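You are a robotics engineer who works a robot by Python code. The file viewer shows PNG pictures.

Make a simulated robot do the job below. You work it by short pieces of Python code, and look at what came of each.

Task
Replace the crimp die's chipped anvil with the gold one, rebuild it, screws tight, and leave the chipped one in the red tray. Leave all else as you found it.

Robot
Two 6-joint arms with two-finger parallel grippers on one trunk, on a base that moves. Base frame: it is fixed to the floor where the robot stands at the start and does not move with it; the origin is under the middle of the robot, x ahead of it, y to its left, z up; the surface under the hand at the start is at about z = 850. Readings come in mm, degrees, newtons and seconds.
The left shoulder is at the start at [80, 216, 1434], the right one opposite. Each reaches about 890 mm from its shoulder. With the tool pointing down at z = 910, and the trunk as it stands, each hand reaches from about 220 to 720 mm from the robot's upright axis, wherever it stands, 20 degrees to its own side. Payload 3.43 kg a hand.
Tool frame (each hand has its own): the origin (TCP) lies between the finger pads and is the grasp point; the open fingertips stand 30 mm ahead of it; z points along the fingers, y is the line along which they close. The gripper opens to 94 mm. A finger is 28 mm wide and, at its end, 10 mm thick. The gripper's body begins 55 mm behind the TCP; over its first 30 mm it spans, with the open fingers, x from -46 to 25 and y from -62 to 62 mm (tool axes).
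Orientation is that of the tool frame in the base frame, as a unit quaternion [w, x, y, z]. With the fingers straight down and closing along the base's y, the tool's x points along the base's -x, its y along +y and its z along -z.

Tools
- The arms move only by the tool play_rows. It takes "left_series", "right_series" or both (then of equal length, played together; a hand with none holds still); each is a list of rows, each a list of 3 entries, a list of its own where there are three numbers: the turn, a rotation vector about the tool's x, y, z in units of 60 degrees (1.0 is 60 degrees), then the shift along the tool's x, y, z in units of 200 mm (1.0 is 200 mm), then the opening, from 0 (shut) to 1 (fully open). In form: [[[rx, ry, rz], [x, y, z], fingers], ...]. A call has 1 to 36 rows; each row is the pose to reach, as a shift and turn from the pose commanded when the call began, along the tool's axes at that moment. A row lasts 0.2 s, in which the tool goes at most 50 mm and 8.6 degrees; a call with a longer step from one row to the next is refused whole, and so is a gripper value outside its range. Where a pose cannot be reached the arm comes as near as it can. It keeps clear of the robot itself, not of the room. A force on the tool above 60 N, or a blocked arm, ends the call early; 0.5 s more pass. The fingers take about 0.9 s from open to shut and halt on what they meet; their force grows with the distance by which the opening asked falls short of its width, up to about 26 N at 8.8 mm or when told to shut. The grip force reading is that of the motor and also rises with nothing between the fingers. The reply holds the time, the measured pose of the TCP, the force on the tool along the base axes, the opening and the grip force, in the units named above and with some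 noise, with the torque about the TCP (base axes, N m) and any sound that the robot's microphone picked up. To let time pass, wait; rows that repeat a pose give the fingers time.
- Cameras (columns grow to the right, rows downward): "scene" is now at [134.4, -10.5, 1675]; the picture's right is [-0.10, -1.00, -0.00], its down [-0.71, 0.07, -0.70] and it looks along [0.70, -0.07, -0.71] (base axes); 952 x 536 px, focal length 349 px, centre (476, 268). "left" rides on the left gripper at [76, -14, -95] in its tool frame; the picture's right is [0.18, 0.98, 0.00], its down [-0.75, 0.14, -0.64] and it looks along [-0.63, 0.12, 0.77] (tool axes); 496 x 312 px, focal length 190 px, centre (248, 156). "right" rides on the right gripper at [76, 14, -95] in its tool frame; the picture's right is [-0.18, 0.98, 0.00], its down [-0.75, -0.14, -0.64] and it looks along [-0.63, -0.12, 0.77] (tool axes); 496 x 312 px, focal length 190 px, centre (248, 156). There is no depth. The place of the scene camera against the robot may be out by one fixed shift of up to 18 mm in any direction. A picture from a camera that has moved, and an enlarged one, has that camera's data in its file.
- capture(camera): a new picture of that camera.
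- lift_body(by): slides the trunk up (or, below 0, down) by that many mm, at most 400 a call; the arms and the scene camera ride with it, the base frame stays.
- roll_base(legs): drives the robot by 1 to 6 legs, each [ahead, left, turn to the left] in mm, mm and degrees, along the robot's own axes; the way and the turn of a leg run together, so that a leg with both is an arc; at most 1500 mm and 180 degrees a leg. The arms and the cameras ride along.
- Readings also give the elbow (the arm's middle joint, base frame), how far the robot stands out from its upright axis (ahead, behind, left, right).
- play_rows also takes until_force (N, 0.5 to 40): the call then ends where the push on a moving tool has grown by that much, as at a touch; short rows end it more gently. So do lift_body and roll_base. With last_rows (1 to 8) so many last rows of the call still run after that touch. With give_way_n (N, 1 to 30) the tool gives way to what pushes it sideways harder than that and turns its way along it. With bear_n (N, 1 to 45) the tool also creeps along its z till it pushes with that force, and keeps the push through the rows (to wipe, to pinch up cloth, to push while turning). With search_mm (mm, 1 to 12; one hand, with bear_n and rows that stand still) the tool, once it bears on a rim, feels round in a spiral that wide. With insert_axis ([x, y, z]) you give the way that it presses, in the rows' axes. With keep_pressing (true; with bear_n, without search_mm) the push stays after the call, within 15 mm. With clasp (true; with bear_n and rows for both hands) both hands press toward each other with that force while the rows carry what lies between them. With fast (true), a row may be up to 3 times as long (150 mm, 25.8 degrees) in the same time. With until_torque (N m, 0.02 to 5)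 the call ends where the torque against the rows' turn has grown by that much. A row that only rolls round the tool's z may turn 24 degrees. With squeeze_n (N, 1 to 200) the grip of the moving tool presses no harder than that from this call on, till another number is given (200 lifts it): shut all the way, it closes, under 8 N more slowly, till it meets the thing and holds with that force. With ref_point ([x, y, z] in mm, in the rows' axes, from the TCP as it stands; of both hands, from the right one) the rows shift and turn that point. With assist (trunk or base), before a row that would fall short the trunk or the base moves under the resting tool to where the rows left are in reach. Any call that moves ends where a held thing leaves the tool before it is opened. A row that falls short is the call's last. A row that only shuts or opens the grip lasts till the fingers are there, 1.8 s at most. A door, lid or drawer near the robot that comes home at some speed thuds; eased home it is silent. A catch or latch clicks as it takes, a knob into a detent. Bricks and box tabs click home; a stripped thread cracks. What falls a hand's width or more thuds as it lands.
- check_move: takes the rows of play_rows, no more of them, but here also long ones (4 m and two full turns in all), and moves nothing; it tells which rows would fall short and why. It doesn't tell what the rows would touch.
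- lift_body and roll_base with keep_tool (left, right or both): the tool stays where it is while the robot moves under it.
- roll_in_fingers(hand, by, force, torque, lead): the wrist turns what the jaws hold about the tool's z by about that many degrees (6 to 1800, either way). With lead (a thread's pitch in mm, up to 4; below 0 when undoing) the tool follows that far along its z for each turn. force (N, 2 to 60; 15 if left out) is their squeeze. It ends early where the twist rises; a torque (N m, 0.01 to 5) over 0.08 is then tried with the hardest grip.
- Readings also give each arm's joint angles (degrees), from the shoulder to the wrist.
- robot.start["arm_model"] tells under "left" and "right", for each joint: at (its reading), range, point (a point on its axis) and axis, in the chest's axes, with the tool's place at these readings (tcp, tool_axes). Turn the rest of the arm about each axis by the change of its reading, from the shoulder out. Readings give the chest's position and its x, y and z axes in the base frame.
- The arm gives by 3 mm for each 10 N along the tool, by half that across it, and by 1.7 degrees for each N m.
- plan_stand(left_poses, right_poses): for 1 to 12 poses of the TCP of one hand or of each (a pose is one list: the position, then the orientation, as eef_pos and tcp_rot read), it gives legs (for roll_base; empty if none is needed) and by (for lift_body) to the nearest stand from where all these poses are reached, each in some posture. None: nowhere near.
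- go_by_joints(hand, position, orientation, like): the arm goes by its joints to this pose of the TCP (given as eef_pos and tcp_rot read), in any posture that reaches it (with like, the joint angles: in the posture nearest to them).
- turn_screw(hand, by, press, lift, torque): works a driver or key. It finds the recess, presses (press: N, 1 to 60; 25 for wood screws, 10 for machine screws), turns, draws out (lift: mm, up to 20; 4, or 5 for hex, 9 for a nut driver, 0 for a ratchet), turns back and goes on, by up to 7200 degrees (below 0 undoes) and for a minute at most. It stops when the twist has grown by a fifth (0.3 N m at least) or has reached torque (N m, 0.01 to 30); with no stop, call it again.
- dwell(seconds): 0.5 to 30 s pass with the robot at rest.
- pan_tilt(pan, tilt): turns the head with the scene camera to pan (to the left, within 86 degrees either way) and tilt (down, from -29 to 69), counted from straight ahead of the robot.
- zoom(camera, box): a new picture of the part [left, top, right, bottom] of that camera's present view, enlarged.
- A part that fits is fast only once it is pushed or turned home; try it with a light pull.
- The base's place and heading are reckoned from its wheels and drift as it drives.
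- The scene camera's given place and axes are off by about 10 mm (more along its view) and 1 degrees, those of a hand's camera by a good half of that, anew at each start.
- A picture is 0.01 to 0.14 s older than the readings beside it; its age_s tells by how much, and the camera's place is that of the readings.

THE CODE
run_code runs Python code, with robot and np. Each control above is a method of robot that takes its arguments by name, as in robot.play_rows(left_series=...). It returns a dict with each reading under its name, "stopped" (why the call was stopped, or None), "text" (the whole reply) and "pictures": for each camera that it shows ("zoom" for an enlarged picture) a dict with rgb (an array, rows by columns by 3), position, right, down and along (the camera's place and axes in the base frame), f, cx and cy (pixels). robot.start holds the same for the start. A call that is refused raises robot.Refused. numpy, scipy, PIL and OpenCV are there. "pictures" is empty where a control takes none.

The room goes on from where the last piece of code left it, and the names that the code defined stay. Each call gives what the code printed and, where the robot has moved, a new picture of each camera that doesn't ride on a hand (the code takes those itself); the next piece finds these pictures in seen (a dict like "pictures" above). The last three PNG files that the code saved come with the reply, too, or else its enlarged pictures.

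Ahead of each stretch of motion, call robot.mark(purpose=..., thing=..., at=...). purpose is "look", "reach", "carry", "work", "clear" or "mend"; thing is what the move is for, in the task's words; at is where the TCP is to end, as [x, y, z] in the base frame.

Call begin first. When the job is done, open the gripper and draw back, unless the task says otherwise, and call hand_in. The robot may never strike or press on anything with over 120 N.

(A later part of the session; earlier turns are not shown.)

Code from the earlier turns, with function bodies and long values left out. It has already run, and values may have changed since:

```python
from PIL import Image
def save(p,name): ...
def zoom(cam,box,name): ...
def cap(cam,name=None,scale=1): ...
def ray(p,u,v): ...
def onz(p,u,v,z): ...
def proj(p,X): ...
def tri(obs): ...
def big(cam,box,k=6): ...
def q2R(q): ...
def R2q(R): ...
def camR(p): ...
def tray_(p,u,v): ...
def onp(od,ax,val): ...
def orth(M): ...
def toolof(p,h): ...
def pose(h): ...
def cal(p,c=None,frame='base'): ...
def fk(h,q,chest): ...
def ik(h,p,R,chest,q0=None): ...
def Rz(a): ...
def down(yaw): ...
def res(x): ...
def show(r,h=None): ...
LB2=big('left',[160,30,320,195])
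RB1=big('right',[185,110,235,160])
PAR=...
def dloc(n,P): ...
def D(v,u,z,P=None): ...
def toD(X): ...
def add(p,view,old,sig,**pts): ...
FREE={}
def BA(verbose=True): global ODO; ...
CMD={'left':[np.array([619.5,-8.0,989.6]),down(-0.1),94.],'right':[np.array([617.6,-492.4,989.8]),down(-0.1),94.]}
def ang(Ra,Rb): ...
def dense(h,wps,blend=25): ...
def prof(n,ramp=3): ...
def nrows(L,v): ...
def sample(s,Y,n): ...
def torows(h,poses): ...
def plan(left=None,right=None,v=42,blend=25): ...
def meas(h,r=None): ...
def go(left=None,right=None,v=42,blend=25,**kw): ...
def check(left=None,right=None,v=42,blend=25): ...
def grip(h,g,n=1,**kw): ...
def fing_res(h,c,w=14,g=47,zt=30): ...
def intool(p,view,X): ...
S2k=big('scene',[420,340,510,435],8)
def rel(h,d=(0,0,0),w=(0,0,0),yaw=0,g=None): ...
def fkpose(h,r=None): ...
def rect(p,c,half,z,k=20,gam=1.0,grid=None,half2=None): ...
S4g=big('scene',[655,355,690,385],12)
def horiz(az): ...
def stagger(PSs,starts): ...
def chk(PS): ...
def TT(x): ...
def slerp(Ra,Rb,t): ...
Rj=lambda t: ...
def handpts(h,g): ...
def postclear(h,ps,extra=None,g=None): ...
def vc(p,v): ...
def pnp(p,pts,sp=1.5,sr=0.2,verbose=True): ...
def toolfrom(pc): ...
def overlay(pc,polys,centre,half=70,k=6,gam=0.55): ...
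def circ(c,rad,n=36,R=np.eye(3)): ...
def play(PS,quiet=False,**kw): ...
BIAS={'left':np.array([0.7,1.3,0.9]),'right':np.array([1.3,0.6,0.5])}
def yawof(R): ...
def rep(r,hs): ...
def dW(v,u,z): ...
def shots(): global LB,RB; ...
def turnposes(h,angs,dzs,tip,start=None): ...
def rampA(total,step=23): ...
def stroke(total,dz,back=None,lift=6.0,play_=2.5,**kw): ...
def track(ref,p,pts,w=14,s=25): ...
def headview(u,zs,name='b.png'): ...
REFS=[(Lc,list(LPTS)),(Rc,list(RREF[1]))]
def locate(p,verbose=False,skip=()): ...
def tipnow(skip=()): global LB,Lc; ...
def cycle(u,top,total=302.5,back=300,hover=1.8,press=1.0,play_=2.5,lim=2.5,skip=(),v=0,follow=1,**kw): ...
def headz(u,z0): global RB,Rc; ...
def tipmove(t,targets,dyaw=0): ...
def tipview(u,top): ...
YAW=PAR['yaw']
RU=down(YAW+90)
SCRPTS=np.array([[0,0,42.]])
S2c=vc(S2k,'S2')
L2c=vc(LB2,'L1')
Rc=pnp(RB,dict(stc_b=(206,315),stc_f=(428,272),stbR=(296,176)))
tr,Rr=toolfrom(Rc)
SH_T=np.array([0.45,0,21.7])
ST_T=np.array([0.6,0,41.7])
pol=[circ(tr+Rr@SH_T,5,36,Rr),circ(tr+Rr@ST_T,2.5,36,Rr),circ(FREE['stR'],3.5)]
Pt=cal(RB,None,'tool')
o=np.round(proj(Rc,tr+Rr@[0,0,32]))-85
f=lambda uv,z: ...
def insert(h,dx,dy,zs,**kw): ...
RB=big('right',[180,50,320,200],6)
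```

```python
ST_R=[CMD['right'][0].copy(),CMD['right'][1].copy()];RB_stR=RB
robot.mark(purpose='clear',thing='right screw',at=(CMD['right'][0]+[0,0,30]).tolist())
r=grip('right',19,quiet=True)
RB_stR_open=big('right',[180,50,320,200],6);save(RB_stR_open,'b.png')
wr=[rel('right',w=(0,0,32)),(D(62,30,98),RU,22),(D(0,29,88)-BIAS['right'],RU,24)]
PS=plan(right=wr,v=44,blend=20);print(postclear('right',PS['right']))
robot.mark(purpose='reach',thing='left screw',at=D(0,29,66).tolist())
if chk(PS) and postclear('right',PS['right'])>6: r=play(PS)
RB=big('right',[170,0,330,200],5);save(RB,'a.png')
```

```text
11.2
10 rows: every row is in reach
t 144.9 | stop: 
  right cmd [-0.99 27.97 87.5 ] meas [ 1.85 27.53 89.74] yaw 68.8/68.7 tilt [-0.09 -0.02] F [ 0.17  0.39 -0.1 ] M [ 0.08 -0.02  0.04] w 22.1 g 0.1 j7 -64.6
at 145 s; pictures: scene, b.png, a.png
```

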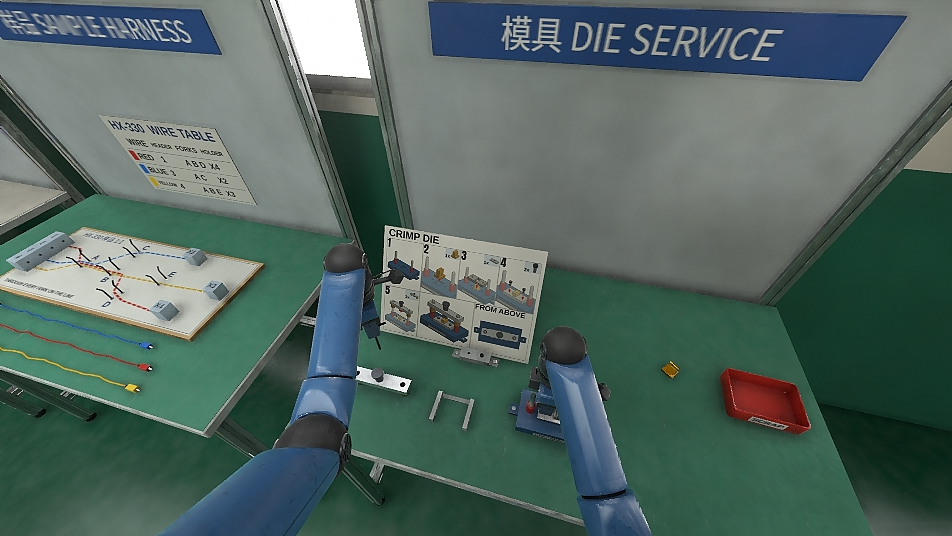

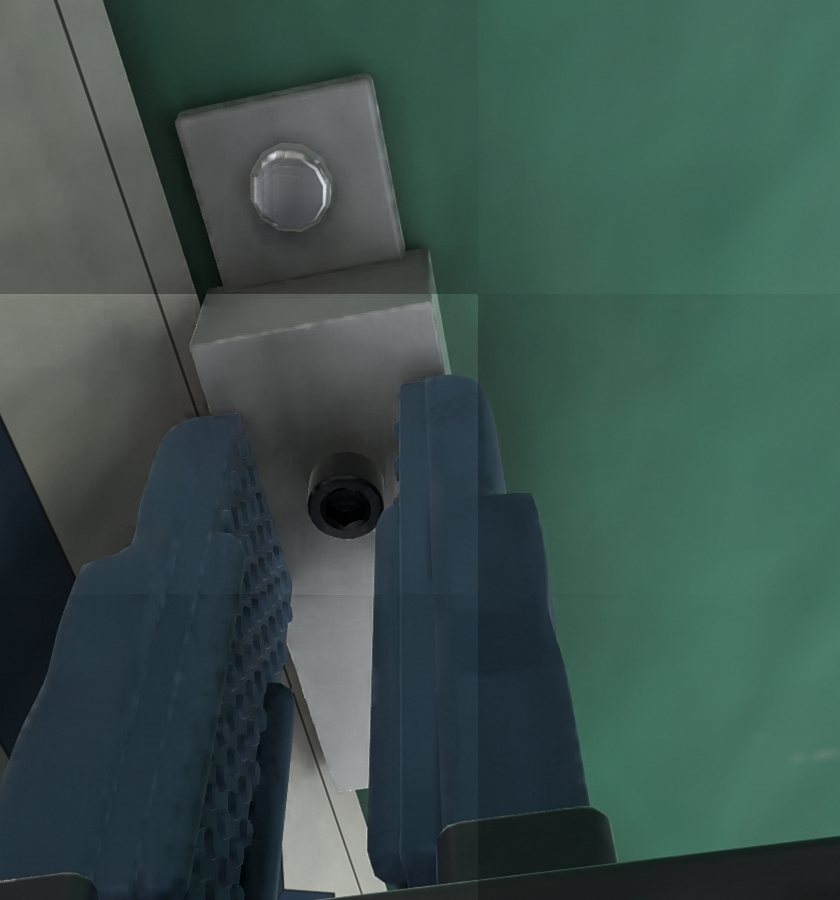

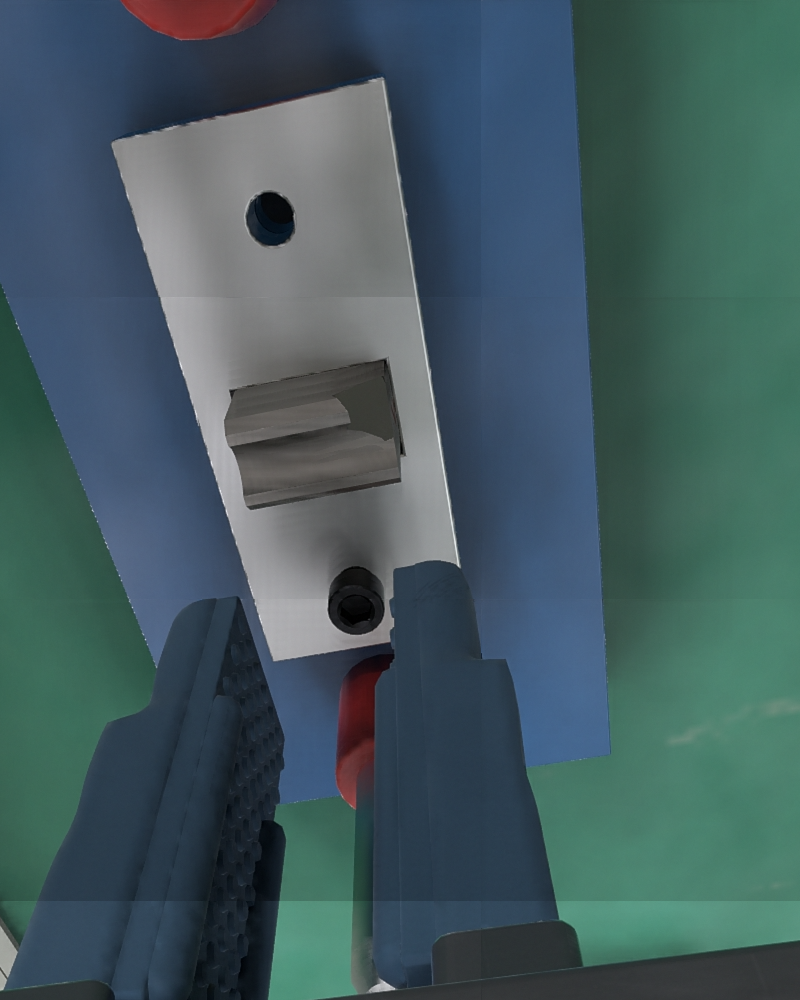

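```python
RP=dict(cl_brt=(111,143),cl_frt=(384,78),cl_blt=(274,661),base_flt=(610,754),hole_R=(271,218))
Rc=pnp(RB,RP);REFS.append((Rc,list(RP)));RC_L_HOVER=Rc;tr,Rr=toolfrom(Rc);print(toD(tr),yawof(Rr)-YAW)
hd=toD(onz(Rc,356,609,PAR['z0']+43.8));print('head',hd)
print('anvil top',[toD(onz(Rc,*uv,PAR['z0']+z)) for z in (48,50) for uv in ((228,448),(248,509),(401,481))])
pad=toD(tr+Rr@[0,0,25.7]); d=np.array([hd[0],hd[1],40.8])-pad; print(d)
assert abs(d[0])<3.5 and abs(d[1])<3
r=go(right=[rel('right',w=dW(*d),g=19)],v=14)
if not r['stopped']: r=grip('right',0)
SCR_L=[CMD['right'][0].copy(),CMD['right'][1].copy()]
RB_scrL=big('right',[170,0,330,200],5);save(RB_scrL,'b.png')
if 7.5<r['right_grip_width']<10.5:
    robot.mark(purpose='carry',thing='left screw',at=(FREE['stL']+[0,0,32]).tolist())
    r=go(right=[rel('right',w=(0,0,16))],v=4,until_force=7)
RB=big('right',[170,0,330,200],5);save(RB,'a.png')
```

```text
pnp [-0.35 -0.91  0.38 -0.04 -0.05  0.  ] maxres 1.3
[ 2.72 28.34 89.51] 89.87564555569526
head [-0.24 28.63 43.8 ]
anvil top [array([12.19, -3.48, 48.  ]), array([11.92,  6.2 , 48.  ]), array([-12.04,   6.29,  48.  ]), array([11.73, -4.13, 50.  ]), array([11.47,  5.4 , 50.  ]), array([-12.15,   5.49,  50.  ])]
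[ -2.93   0.28 -23.01]
t 145.8 | stop: 
  right cmd [-3.93 28.25 64.49] meas [-2.55 28.25 64.99] yaw 68.8/68.6 tilt [-0.08 -0.07] F [0.26 0.42 0.  ] M [-0.01  0.01  0.02] w 19.0 g 0.0 j7 -64.4
t 147.0 | stop: 
  right cmd [-3.93 28.25 64.49] meas [-0.62 28.39 65.6 ] yaw 68.8/68.6 tilt [ 0.28 -0.05] F [ 3.75  0.28 -0.6 ] M [ 0.03 -0.07  0.01] w 9.0 g 15.3 j7 -64.3
  extra: ['left_mean force: [-0.23, 0.26, -0.22]', 'right_mean force: [1.46, -0.25, 0.27]']
t 148.6 | stop: 
  right cmd [-3.93 28.25 80.49] meas [-2.71 28.14 81.52] yaw 68.8/68.6 tilt [0.06 0.  ] F [-0.14 -1.02  0.2 ] M [ 0.    0.   -0.02] w 9.0 g 16.0 j7 -64.2
at 149 s; pictures: scene, b.png, a.png
```

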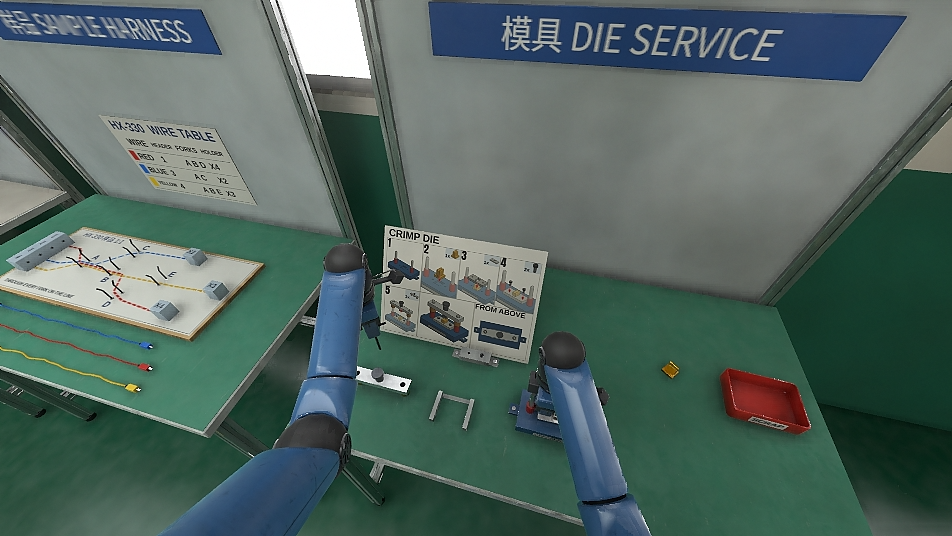

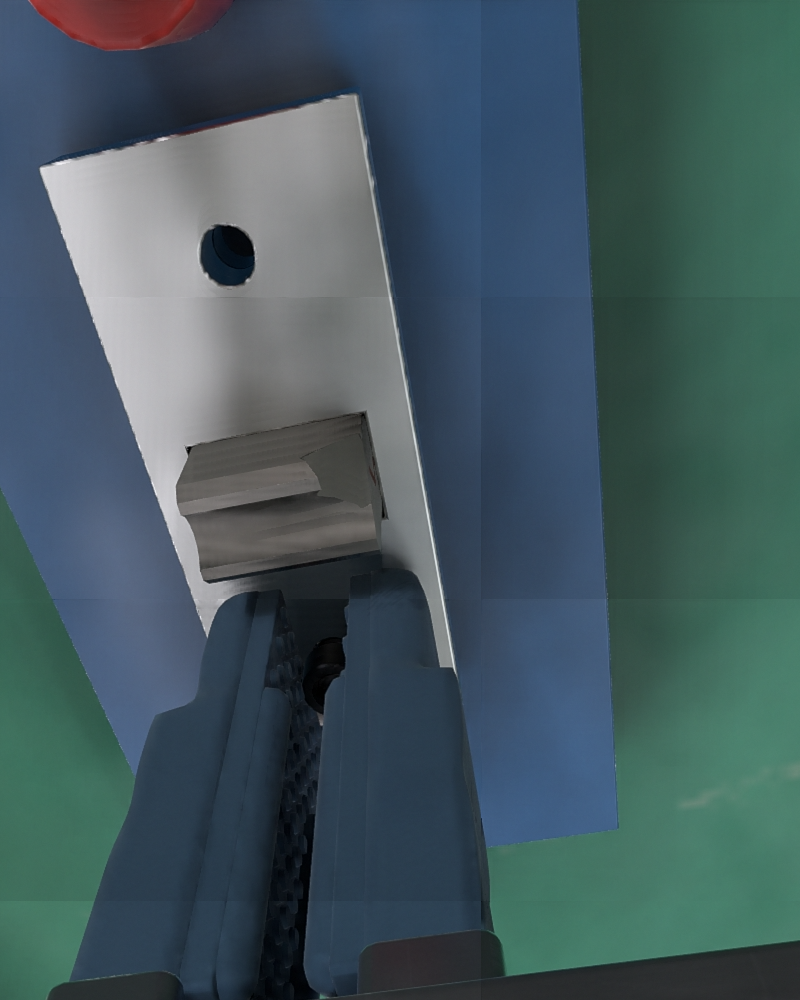

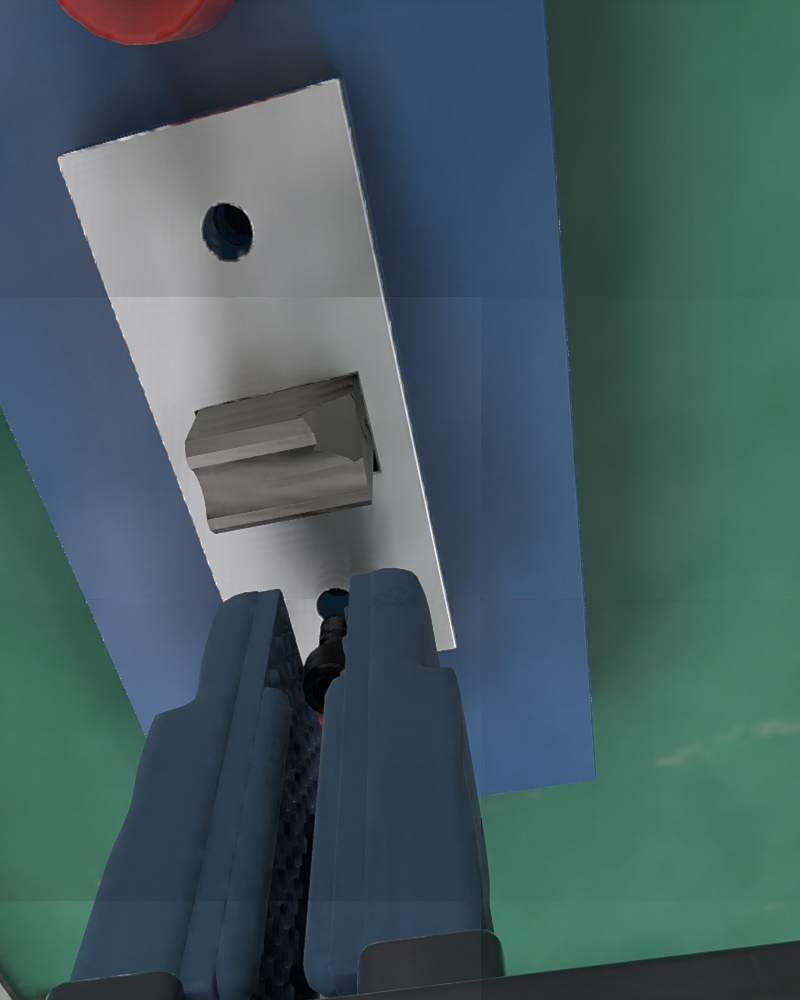

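```python
tgt=ST_R[0]+dW(0.3,36,16)
wr=[(D(8,27,92),),(D(62,35,96),),(tgt+dW(0,-3,28),),(tgt,)]
PS=plan(right=wr,v=42,blend=20);print(postclear('right',PS['right'],SCRPTS,g=10))
if chk(PS): r=play(PS)
RB=big('right',[180,20,320,170],6);save(RB,'a.png')
Pt=cal(RB,None,'tool')
Image.fromarray(overlay(Pt,[circ([0,0,21.7],5),circ([0,0,41.7],2.4),circ([0,0,47.5],3.5)],[0,0,32],85,5,0.45)).save('b.png')
```

```text
8.1
11 rows: every row is in reach
t 151.2 | stop: 
  right cmd [108.96 238.62  63.2 ] meas [109.2  238.51  61.2 ] yaw 68.8/68.6 tilt [ 0.04 -0.09] F [ 0.36  0.46 -0.8 ] M [ 0.03 -0.01  0.02] w 9.0 g 15.4 j7 -49.8
at 151 s; pictures: scene, a.png, b.png
```

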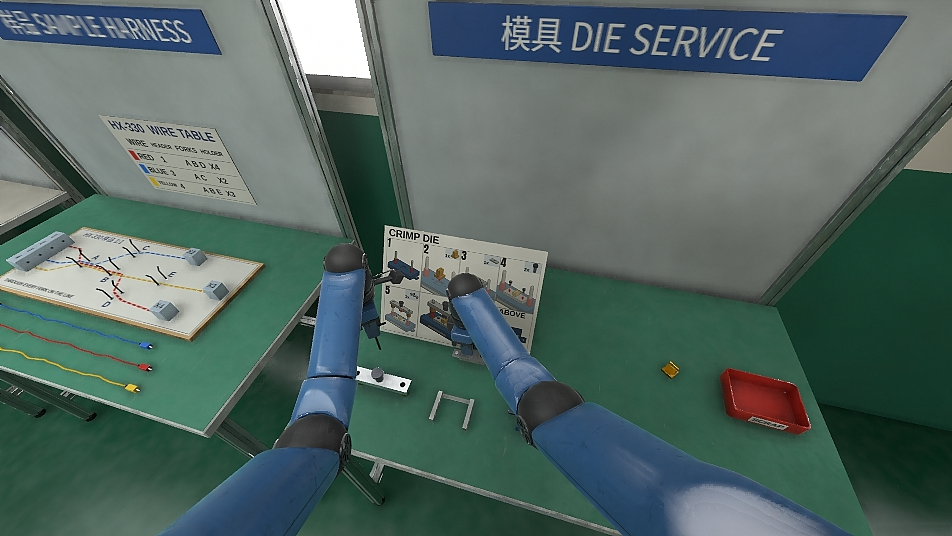

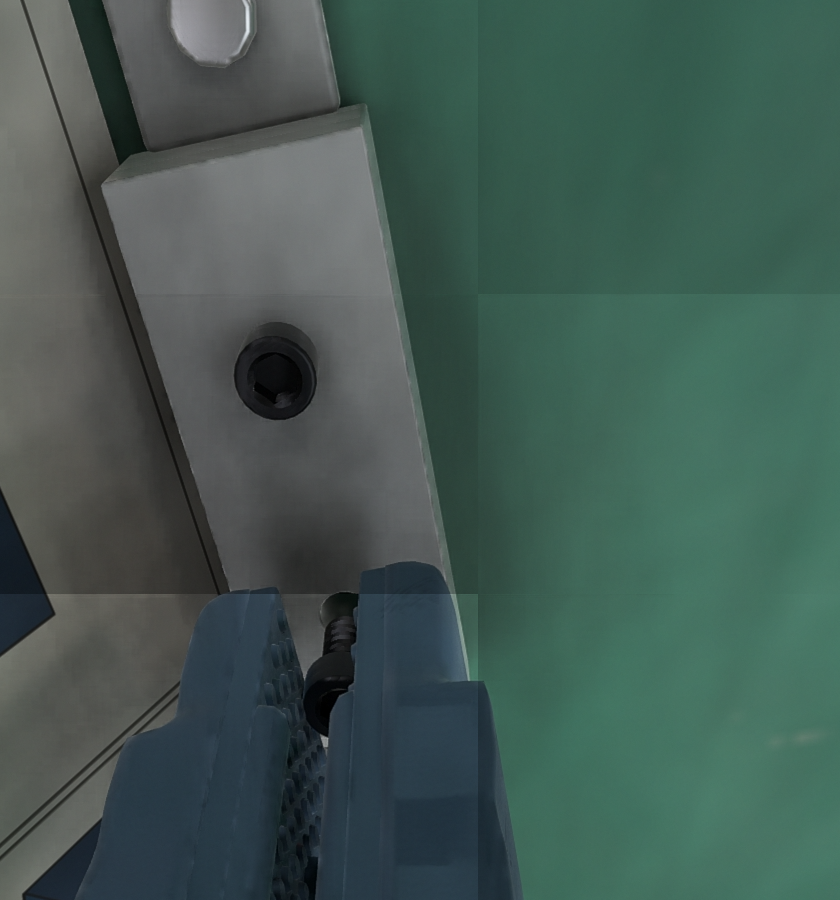

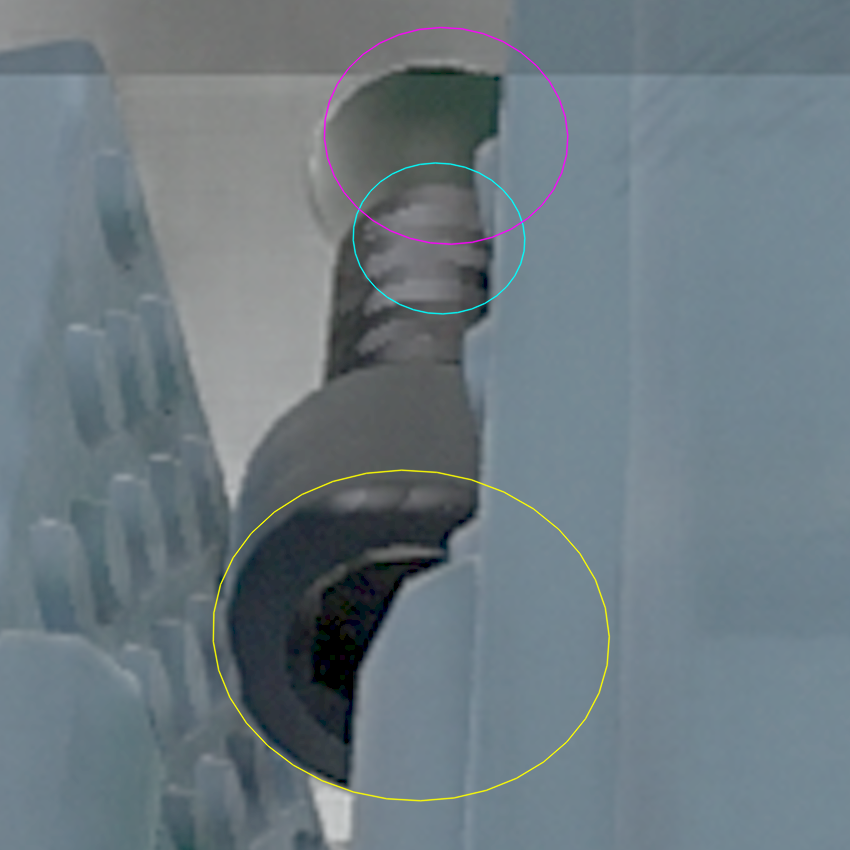

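```python
o=np.round(proj(Pt,[0,0,32]))-85
f=lambda uv,z:onp(ray(Pt,*(o+np.array(uv)/5)),2,z)
tp=f((435,260),41.7);print('tip',tp)
best=None
for z in np.arange(43,49,0.5):
    h_=f((433,173),z);a=onp(ray(Pt,102,186),2,z);b=onp(ray(Pt,364,127),2,z);e=abs((a[0]+b[0])/2-h_[0]-58)
    if best is None or e<best[0]: best=(e,h_,a,b)
print(best); d=best[1]-tp
assert np.hypot(*d[:2])<1.5
zz=best[1][2]-31.5
r=insert('right',d[0],d[1],[1,2.5,4,5.5,7.5,10,zz-1.5,zz],until_force=3)
RB=big('right',[180,20,320,170],6);save(RB,'a.png')
```

```text
tip [-0.63 -0.26 41.7 ]
(np.float64(0.024340735614622133), array([ 0.02, -0.31, 45.5 ]), array([ 57.96, -15.21,  45.5 ]), array([58.13, 14.85, 45.5 ]))
t 153.3 | stop: 
  right cmd [109.01 237.97  49.2 ] meas [110.9  238.83  49.06] yaw 68.8/68.6 tilt [ 0.05 -0.12] F [-0.33 -1.09  0.  ] M [-0.03 -0.02  0.01] w 9.0 g 15.4 j7 -49.8
at 153 s; pictures: scene, a.png
```

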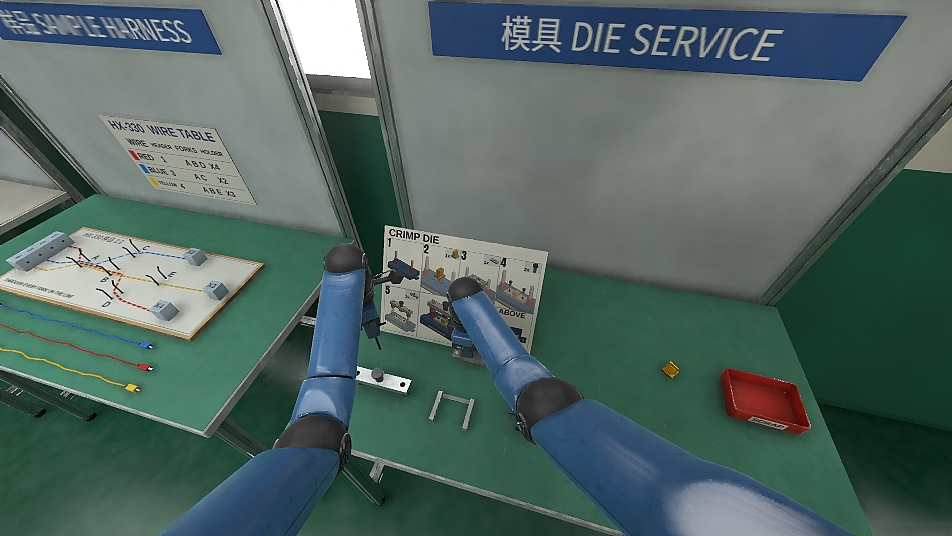

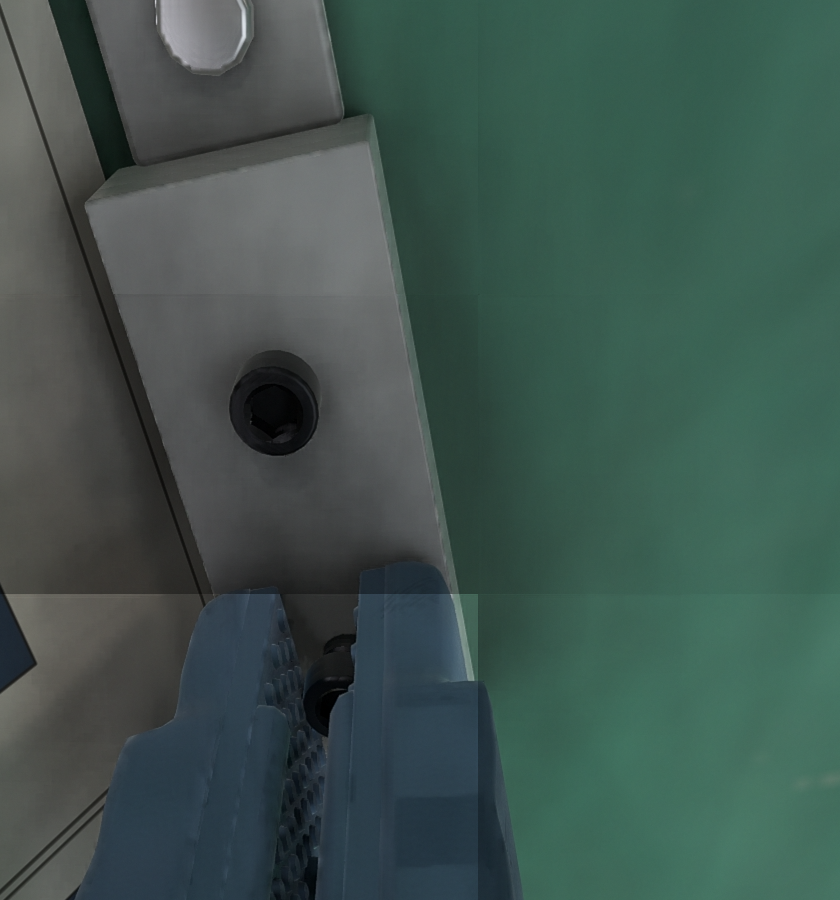

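```python
ST_L=[CMD['right'][0].copy(),CMD['right'][1].copy()]
robot.mark(purpose='clear',thing='left screw',at=(CMD['right'][0]+[0,0,30]).tolist())
r=grip('right',19,quiet=True)
RB_stL_open=big('right',[180,20,320,170],6);save(RB_stL_open,'b.png')
BR_=dW(1.7,0.6,1.0)
wr=[rel('right',w=(0,0,32)),(D(68,12,105),RU,46),(D(0,0,104)-BR_,RU,54),(D(0,0,72)-BR_,RU,54)]
PS=plan(right=wr,v=44,blend=20);print(postclear('right',PS['right']))
robot.mark(purpose='reach',thing='clamp plate',at=D(0,0,56).tolist())
if chk(PS) and postclear('right',PS['right'])>6: r=play(PS)
RB=big('right',[150,0,350,200],5);save(RB,'a.png')
```

```text
25.5
12 rows: every row is in reach
t 156.8 | stop: 
  right cmd [-1.7 -0.6 71. ] meas [ 0.93 -0.6  71.04] yaw 68.8/68.8 tilt [-0.19  0.07] F [-0.25  0.65 -0.3 ] M [-0.04  0.    0.  ] w 54.0 g 0.0 j7 -69.0
at 157 s; pictures: scene, b.png, a.png
```

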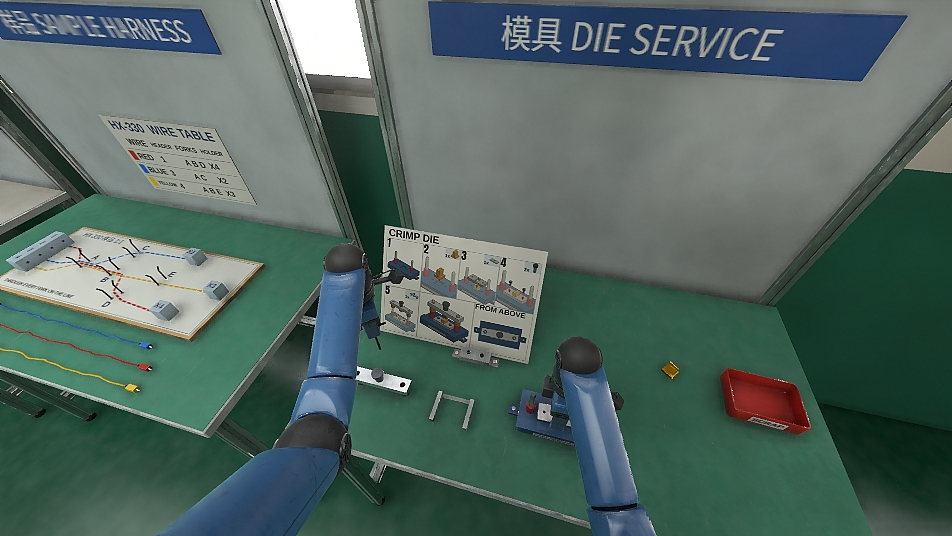

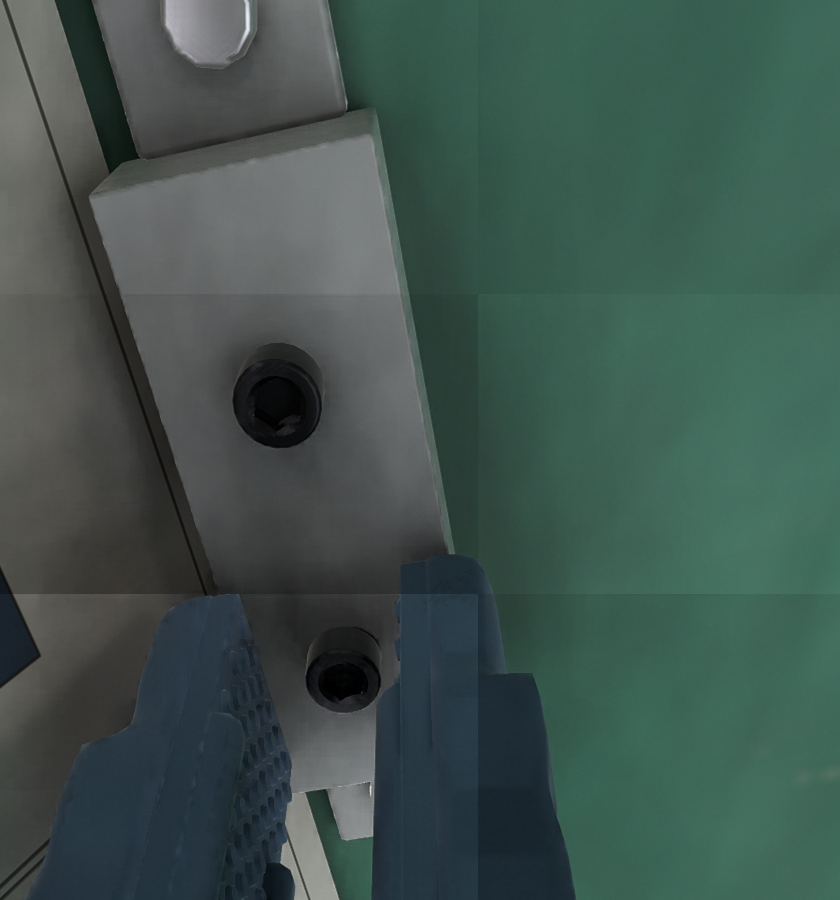

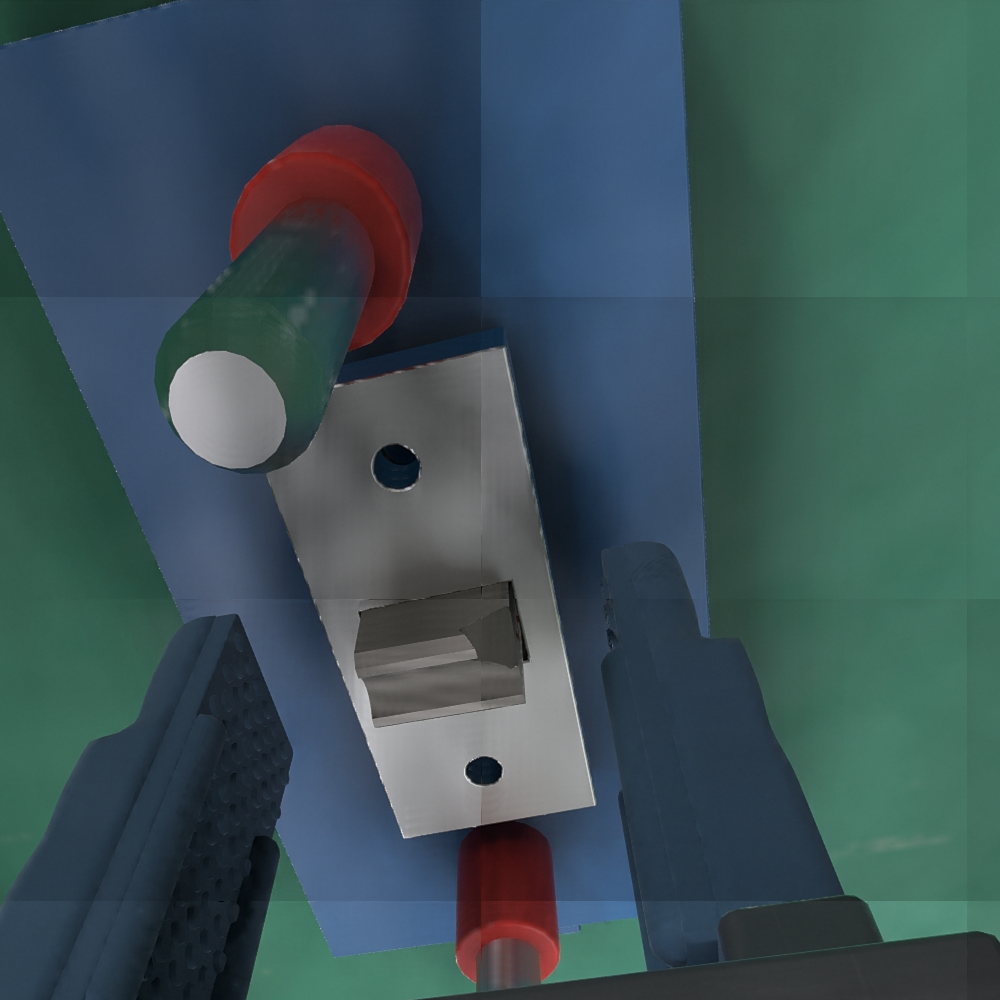

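```python
Pt=cal(RB,None,'tool')
for z in (36,37,38):
    a=onp(ray(Pt,396,467),2,z);b=onp(ray(Pt,484,771),2,z);print(z,a,b,np.linalg.norm(a-b))
zc=min(np.arange(34,40,0.1),key=lambda z:abs(np.linalg.norm(onp(ray(Pt,396,467),2,z)-onp(ray(Pt,484,771),2,z))-58))
Rc=pnp(RB,dict(post_R=(228,410),base_blt=(331,955)));tr,Rr=toolfrom(Rc);print(toD(tr),zc)
c=(onp(ray(Pt,396,467),2,37.2)+onp(ray(Pt,484,771),2,37.2))/2
r=go(right=[rel('right',(c[0]*0.7,c[1]*0.7,15),g=48)],v=8,until_force=6)
if not r['stopped']: r=grip('right',0,squeeze_n=200)
CL_HOME=[CMD['right'][0].copy(),CMD['right'][1].copy()]
RB_cl=big('right',[150,0,350,200],5);save(RB_cl,'b.png')
if 35<r['right_grip_width']<39:
    CLSET=D(70,-130,31.5)
    robot.mark(purpose='carry',thing='clamp plate',at=CLSET.tolist())
    r=go(right=[rel('right',w=(0,0,30))],v=5,until_force=10)
RB_cl_up=big('right',[150,0,350,200],5);save(RB_cl_up,'a.png')
```

```text
36 [29.15  0.49 36.  ] [-28.38   2.4   36.  ] 57.55943491329279
37 [28.79  0.32 37.  ] [-29.17   2.25  37.  ] 57.98789055181395
38 [28.42  0.16 38.  ] [-29.96   2.1   38.  ] 58.41634619033512
pnp [-0.56 -0.56 -1.14 -0.05 -0.06 -0.16] maxres 0.3
[ 0.45 -0.65 71.74] 37.00000000000004
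t 157.8 | stop: 
  right cmd [-2.58 -0.39 56.  ] meas [-1.57 -0.22 56.26] yaw 68.8/68.8 tilt [-0.3 -0. ] F [-0.18  0.47  0.4 ] M [ 0.02  0.02 -0.02] w 48.1 g 0.0 j7 -68.8
t 159.0 | stop: 
  right cmd [-2.58 -0.39 56.  ] meas [-1.26 -0.35 56.3 ] yaw 68.8/68.8 tilt [-0.19  0.01] F [ 0.98 -0.05 -0.3 ] M [-0.01 -0.06 -0.04] w 38.1 g 26.0 j7 -68.8
  extra: ['left_mean force: [0.04, 0.02, 0.06]', 'right_mean force: [0.21, 0.08, -0.07]']
t 161.3 | stop: 
  right cmd [-2.58 -0.39 86.  ] meas [-0.84  1.16 86.08] yaw 68.8/68.8 tilt [-0.34  0.02] F [ 0.35 -0.08 -1.9 ] M [0.02 0.01 0.01] w 37.7 g 26.1 j7 -68.6
at 161 s; pictures: scene, b.png, a.png
```

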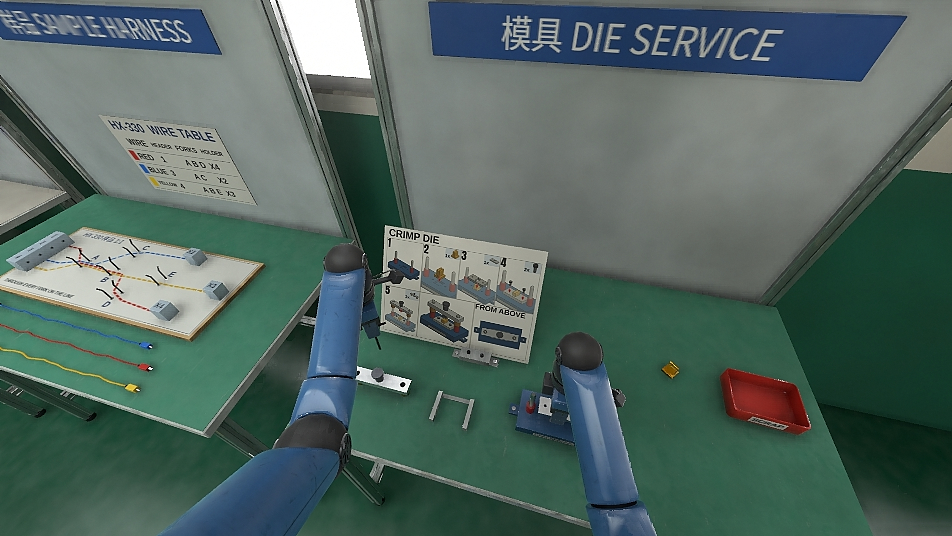

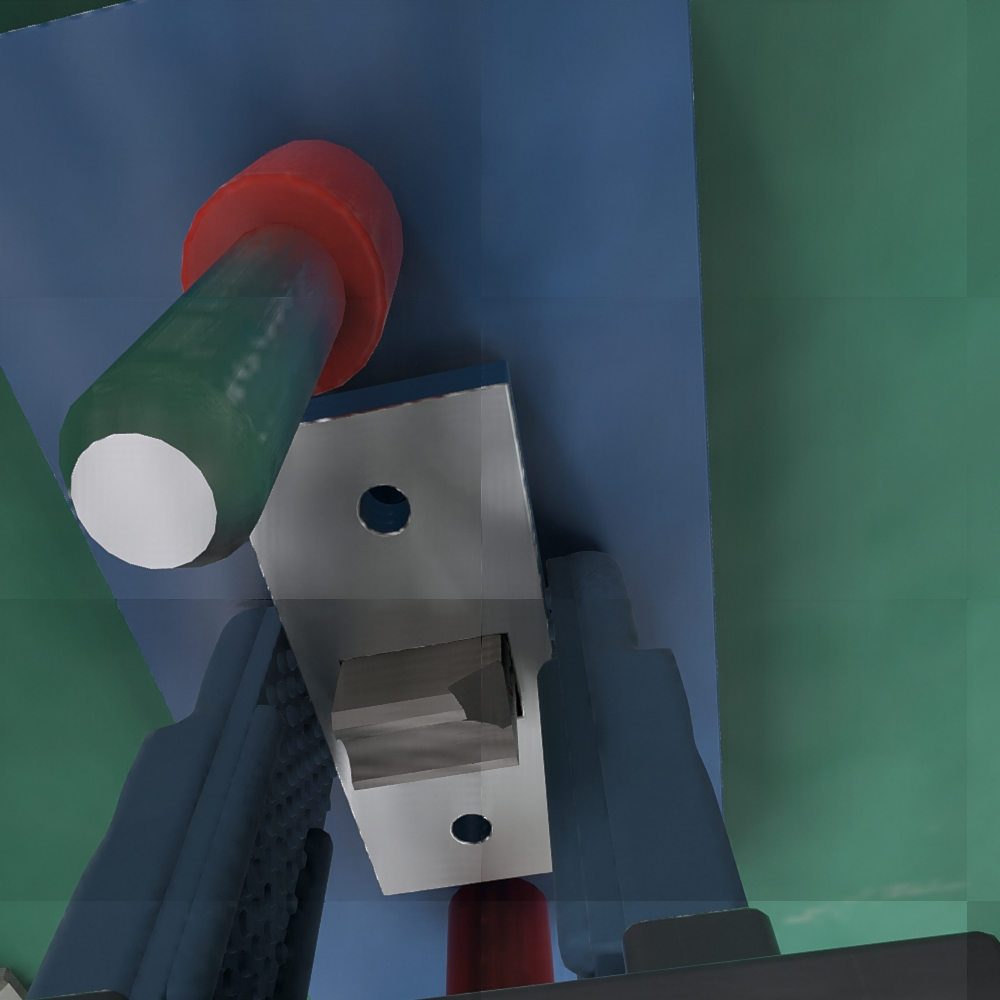

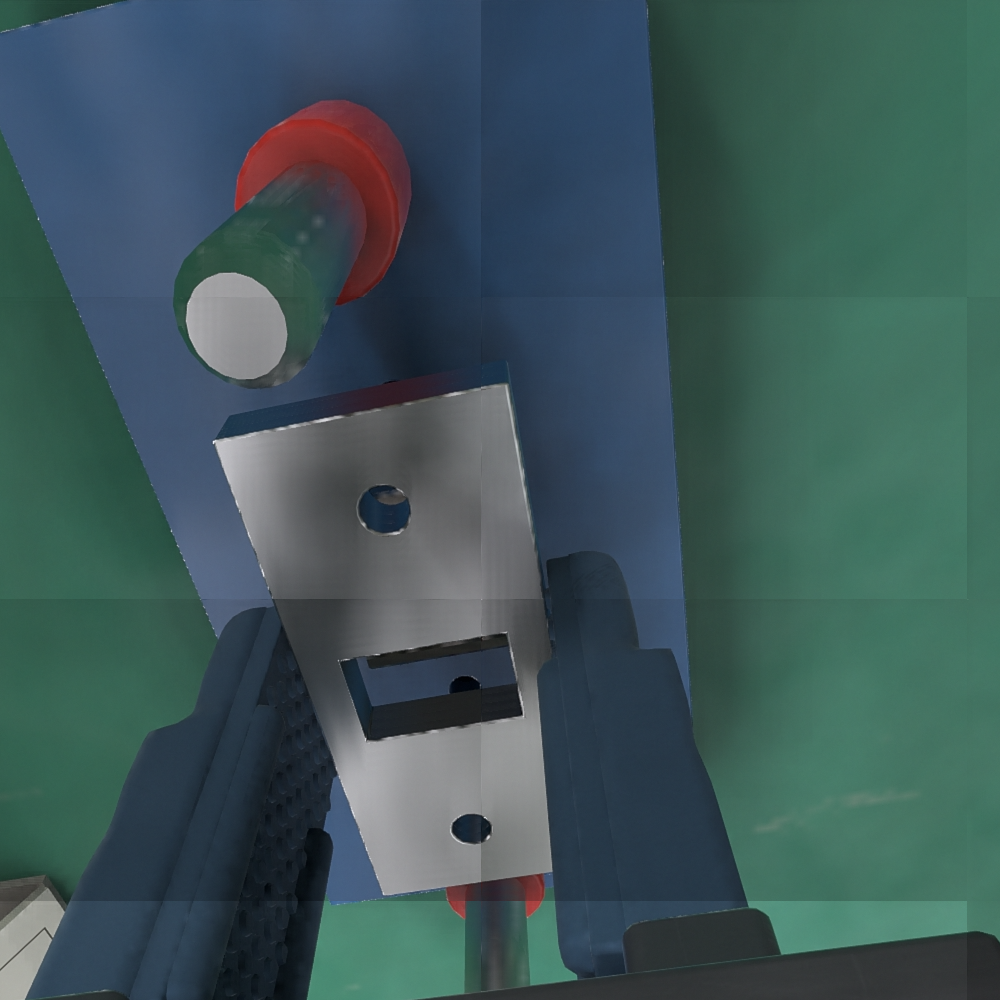

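```python
CLSET=D(98,-8,32)
robot.mark(purpose='carry',thing='clamp plate',at=CLSET.tolist())
r=go(right=[(D(45,-0.4,90),),(D(98,-8,84),),(D(98,-8,37),)],v=32)
if not r['stopped']: r=go(right=[rel('right',w=(0,0,-8))],v=1.8,until_force=3)
CL_DOWN=[CMD['right'][0].copy(),CMD['right'][1].copy()]
RB=big('right',[250,0,496,200],4);save(RB,'a.png')
```

```text
t 163.3 | stop: 
  right cmd [98. -8. 37.] meas [99.8  -8.41 37.03] yaw 68.8/68.8 tilt [-0.39  0.06] F [-0.13  0.06 -2.2 ] M [-0.02 -0.01 -0.01] w 37.7 g 26.2 j7 -74.6
t 165.6 | stop: stopped in row 8 (right hand): the force on the tool changed by as much as was asked; the commanded pose now lies on the row's line, as far 
  right cmd [98.   -8.   30.83] meas [99.81 -6.77 31.34] yaw 68.8/68.8 tilt [-0.27  0.07] F [-0.14  0.37 -1.7 ] M [ 0.04 -0.01  0.01] w 37.7 g 26.3 j7 -74.3
at 166 s; pictures: scene, a.png
```

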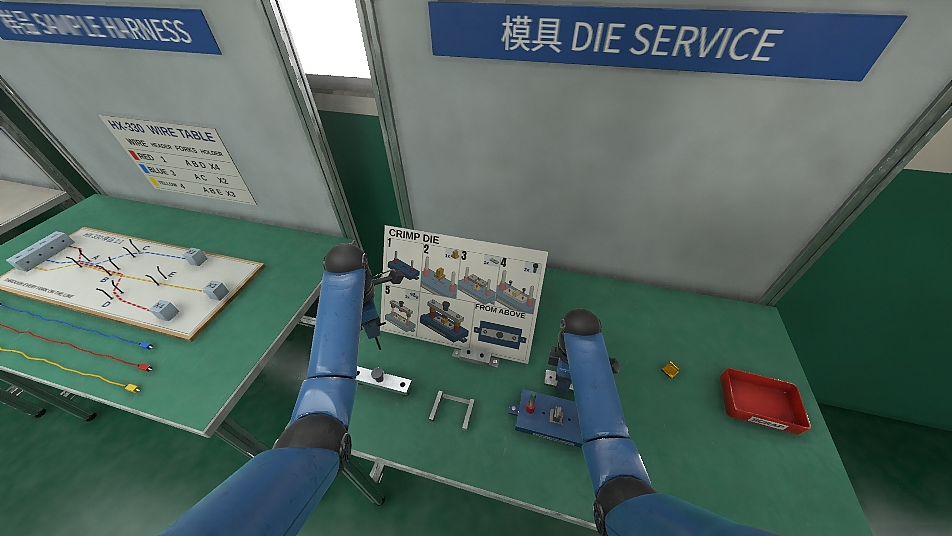

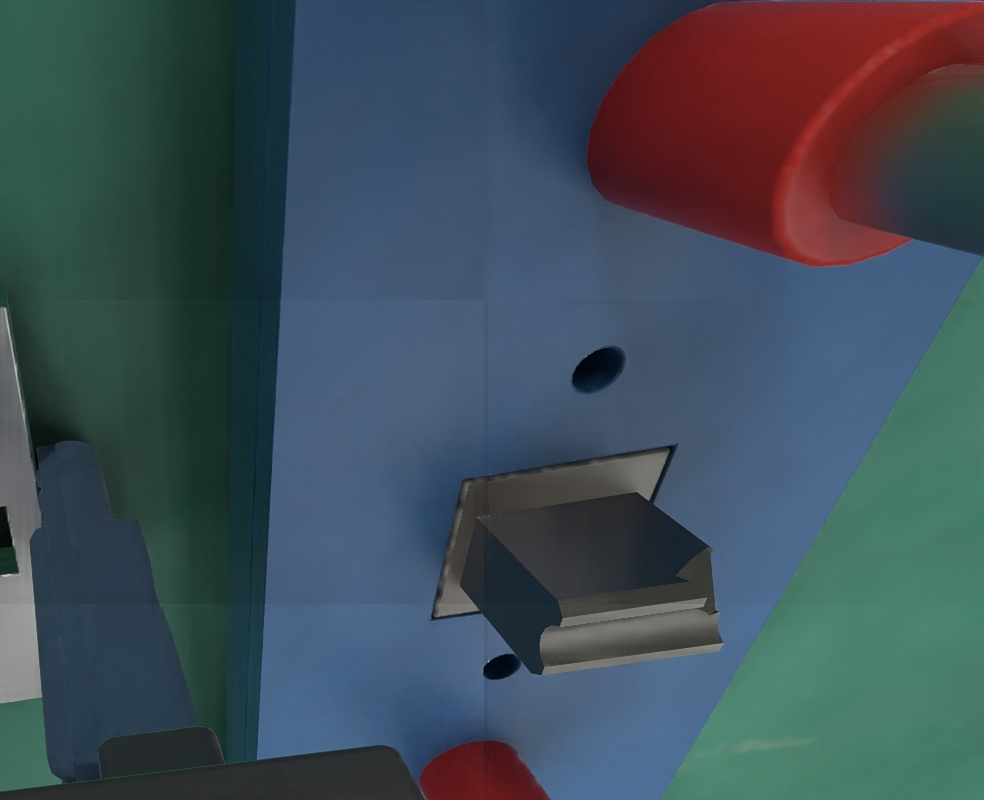

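```python
Rc=pnp(RB,dict(thr_R=(599,369),thr_L=(501,666)))
print('pocket',[toD(onz(Rc,*uv,PAR['z0']+24)) for uv in ((463,480),(678,444),(430,621))])
print('blade foot',[toD(onz(Rc,*uv,PAR['z0']+24)) for uv in ((479,517),(638,493),(461,585))])
for z in (46,48,50): print('top',[toD(onz(Rc,*uv,PAR['z0']+z)) for uv in ((541,674),(721,650),(561,619))])
Sg=vc(S4g,'S4');Rg=vc(RB1,'R1')
print('gold',[tri([(Sg,*a),(Rg,*b)]) for a,b in (((83,168),(231,148)),((206,275),(144,62)),((289,208),(62,125)),((156,107),(183,222)),((256,194),(104,152)))])
print([onz(Sg,*a,858) for a in ((83,168),(206,275),(289,208))],[onz(Rg,*a,858) for a in ((231,148),(144,62),(62,125))])
robot.mark(purpose='clear',thing='clamp plate',at=(CMD['right'][0]+[0,0,50]).tolist())
r=grip('right',50,quiet=True)
BR_=dW(1.3,0.3,0.3)
wr=[rel('right',w=(0,0,58)),(D(0,0,100)-BR_,RU,40),(D(0,0,70)-BR_,RU,40)]
PS=plan(right=wr,v=40,blend=20);print(postclear('right',PS['right']))
robot.mark(purpose='reach',thing='chipped anvil',at=D(0,0,58).tolist())
if chk(PS) and postclear('right',PS['right'])>6: r=play(PS)
RB=big('right',[150,0,350,200],5);save(RB,'a.png')
```

```text
pnp [-0.3  -0.64  1.93  0.07  0.   -0.09] maxres 0.4
pocket [array([ 15.3 , -13.98,  24.  ]), array([-15.64, -14.25,  24.  ]), array([15.29, 14.9 , 24.  ])]
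blade foot [array([11.36, -6.41, 24.  ]), array([-12.6 ,  -6.28,  24.  ]), array([11.43,  7.47, 24.  ])]
top [array([10.02,  8.2 , 46.  ]), array([-15.  ,   8.18,  46.  ]), array([10.12, -2.71, 46.  ])]
top [array([11.67,  5.96, 48.  ]), array([-12.76,   5.95,  48.  ]), array([11.76, -4.68, 48.  ])]
top [array([13.31,  3.73, 50.  ]), array([-10.51,   3.72,  50.  ]), array([13.4 , -6.65, 50.  ])]
gold [(array([ 681.98, -532.45,  854.04]), [0.23, 0.23]), (array([ 655.51, -545.81,  854.34]), [0.07, 0.07]), (array([ 667.42, -569.91,  855.41]), [0.02, 0.02]), (array([ 684.63, -542.05,  875.78]), [1.76, 1.76]), (array([ 665.65, -555.59,  870.98]), [1.68, 1.68])]
[array([ 679.85, -529.85,  858.  ]), array([ 653.79, -543.45,  858.  ]), array([ 666.19, -568.17,  858.  ])] [array([ 679.83, -531.51,  858.  ]), array([ 653.77, -544.65,  858.  ]), array([ 666.02, -568.82,  858.  ])]
24.2
8 rows: every row is in reach
t 168.4 | stop: 
  right cmd [-1.3 -0.3 69.7] meas [ 0.09 -0.23 67.81] yaw 68.8/68.8 tilt [-0.34 -0.12] F [-0.32 -0.02  0.4 ] M [-0.02  0.    0.02] w 39.7 g 0.0 j7 -68.8
at 168 s; pictures: scene, a.png
```

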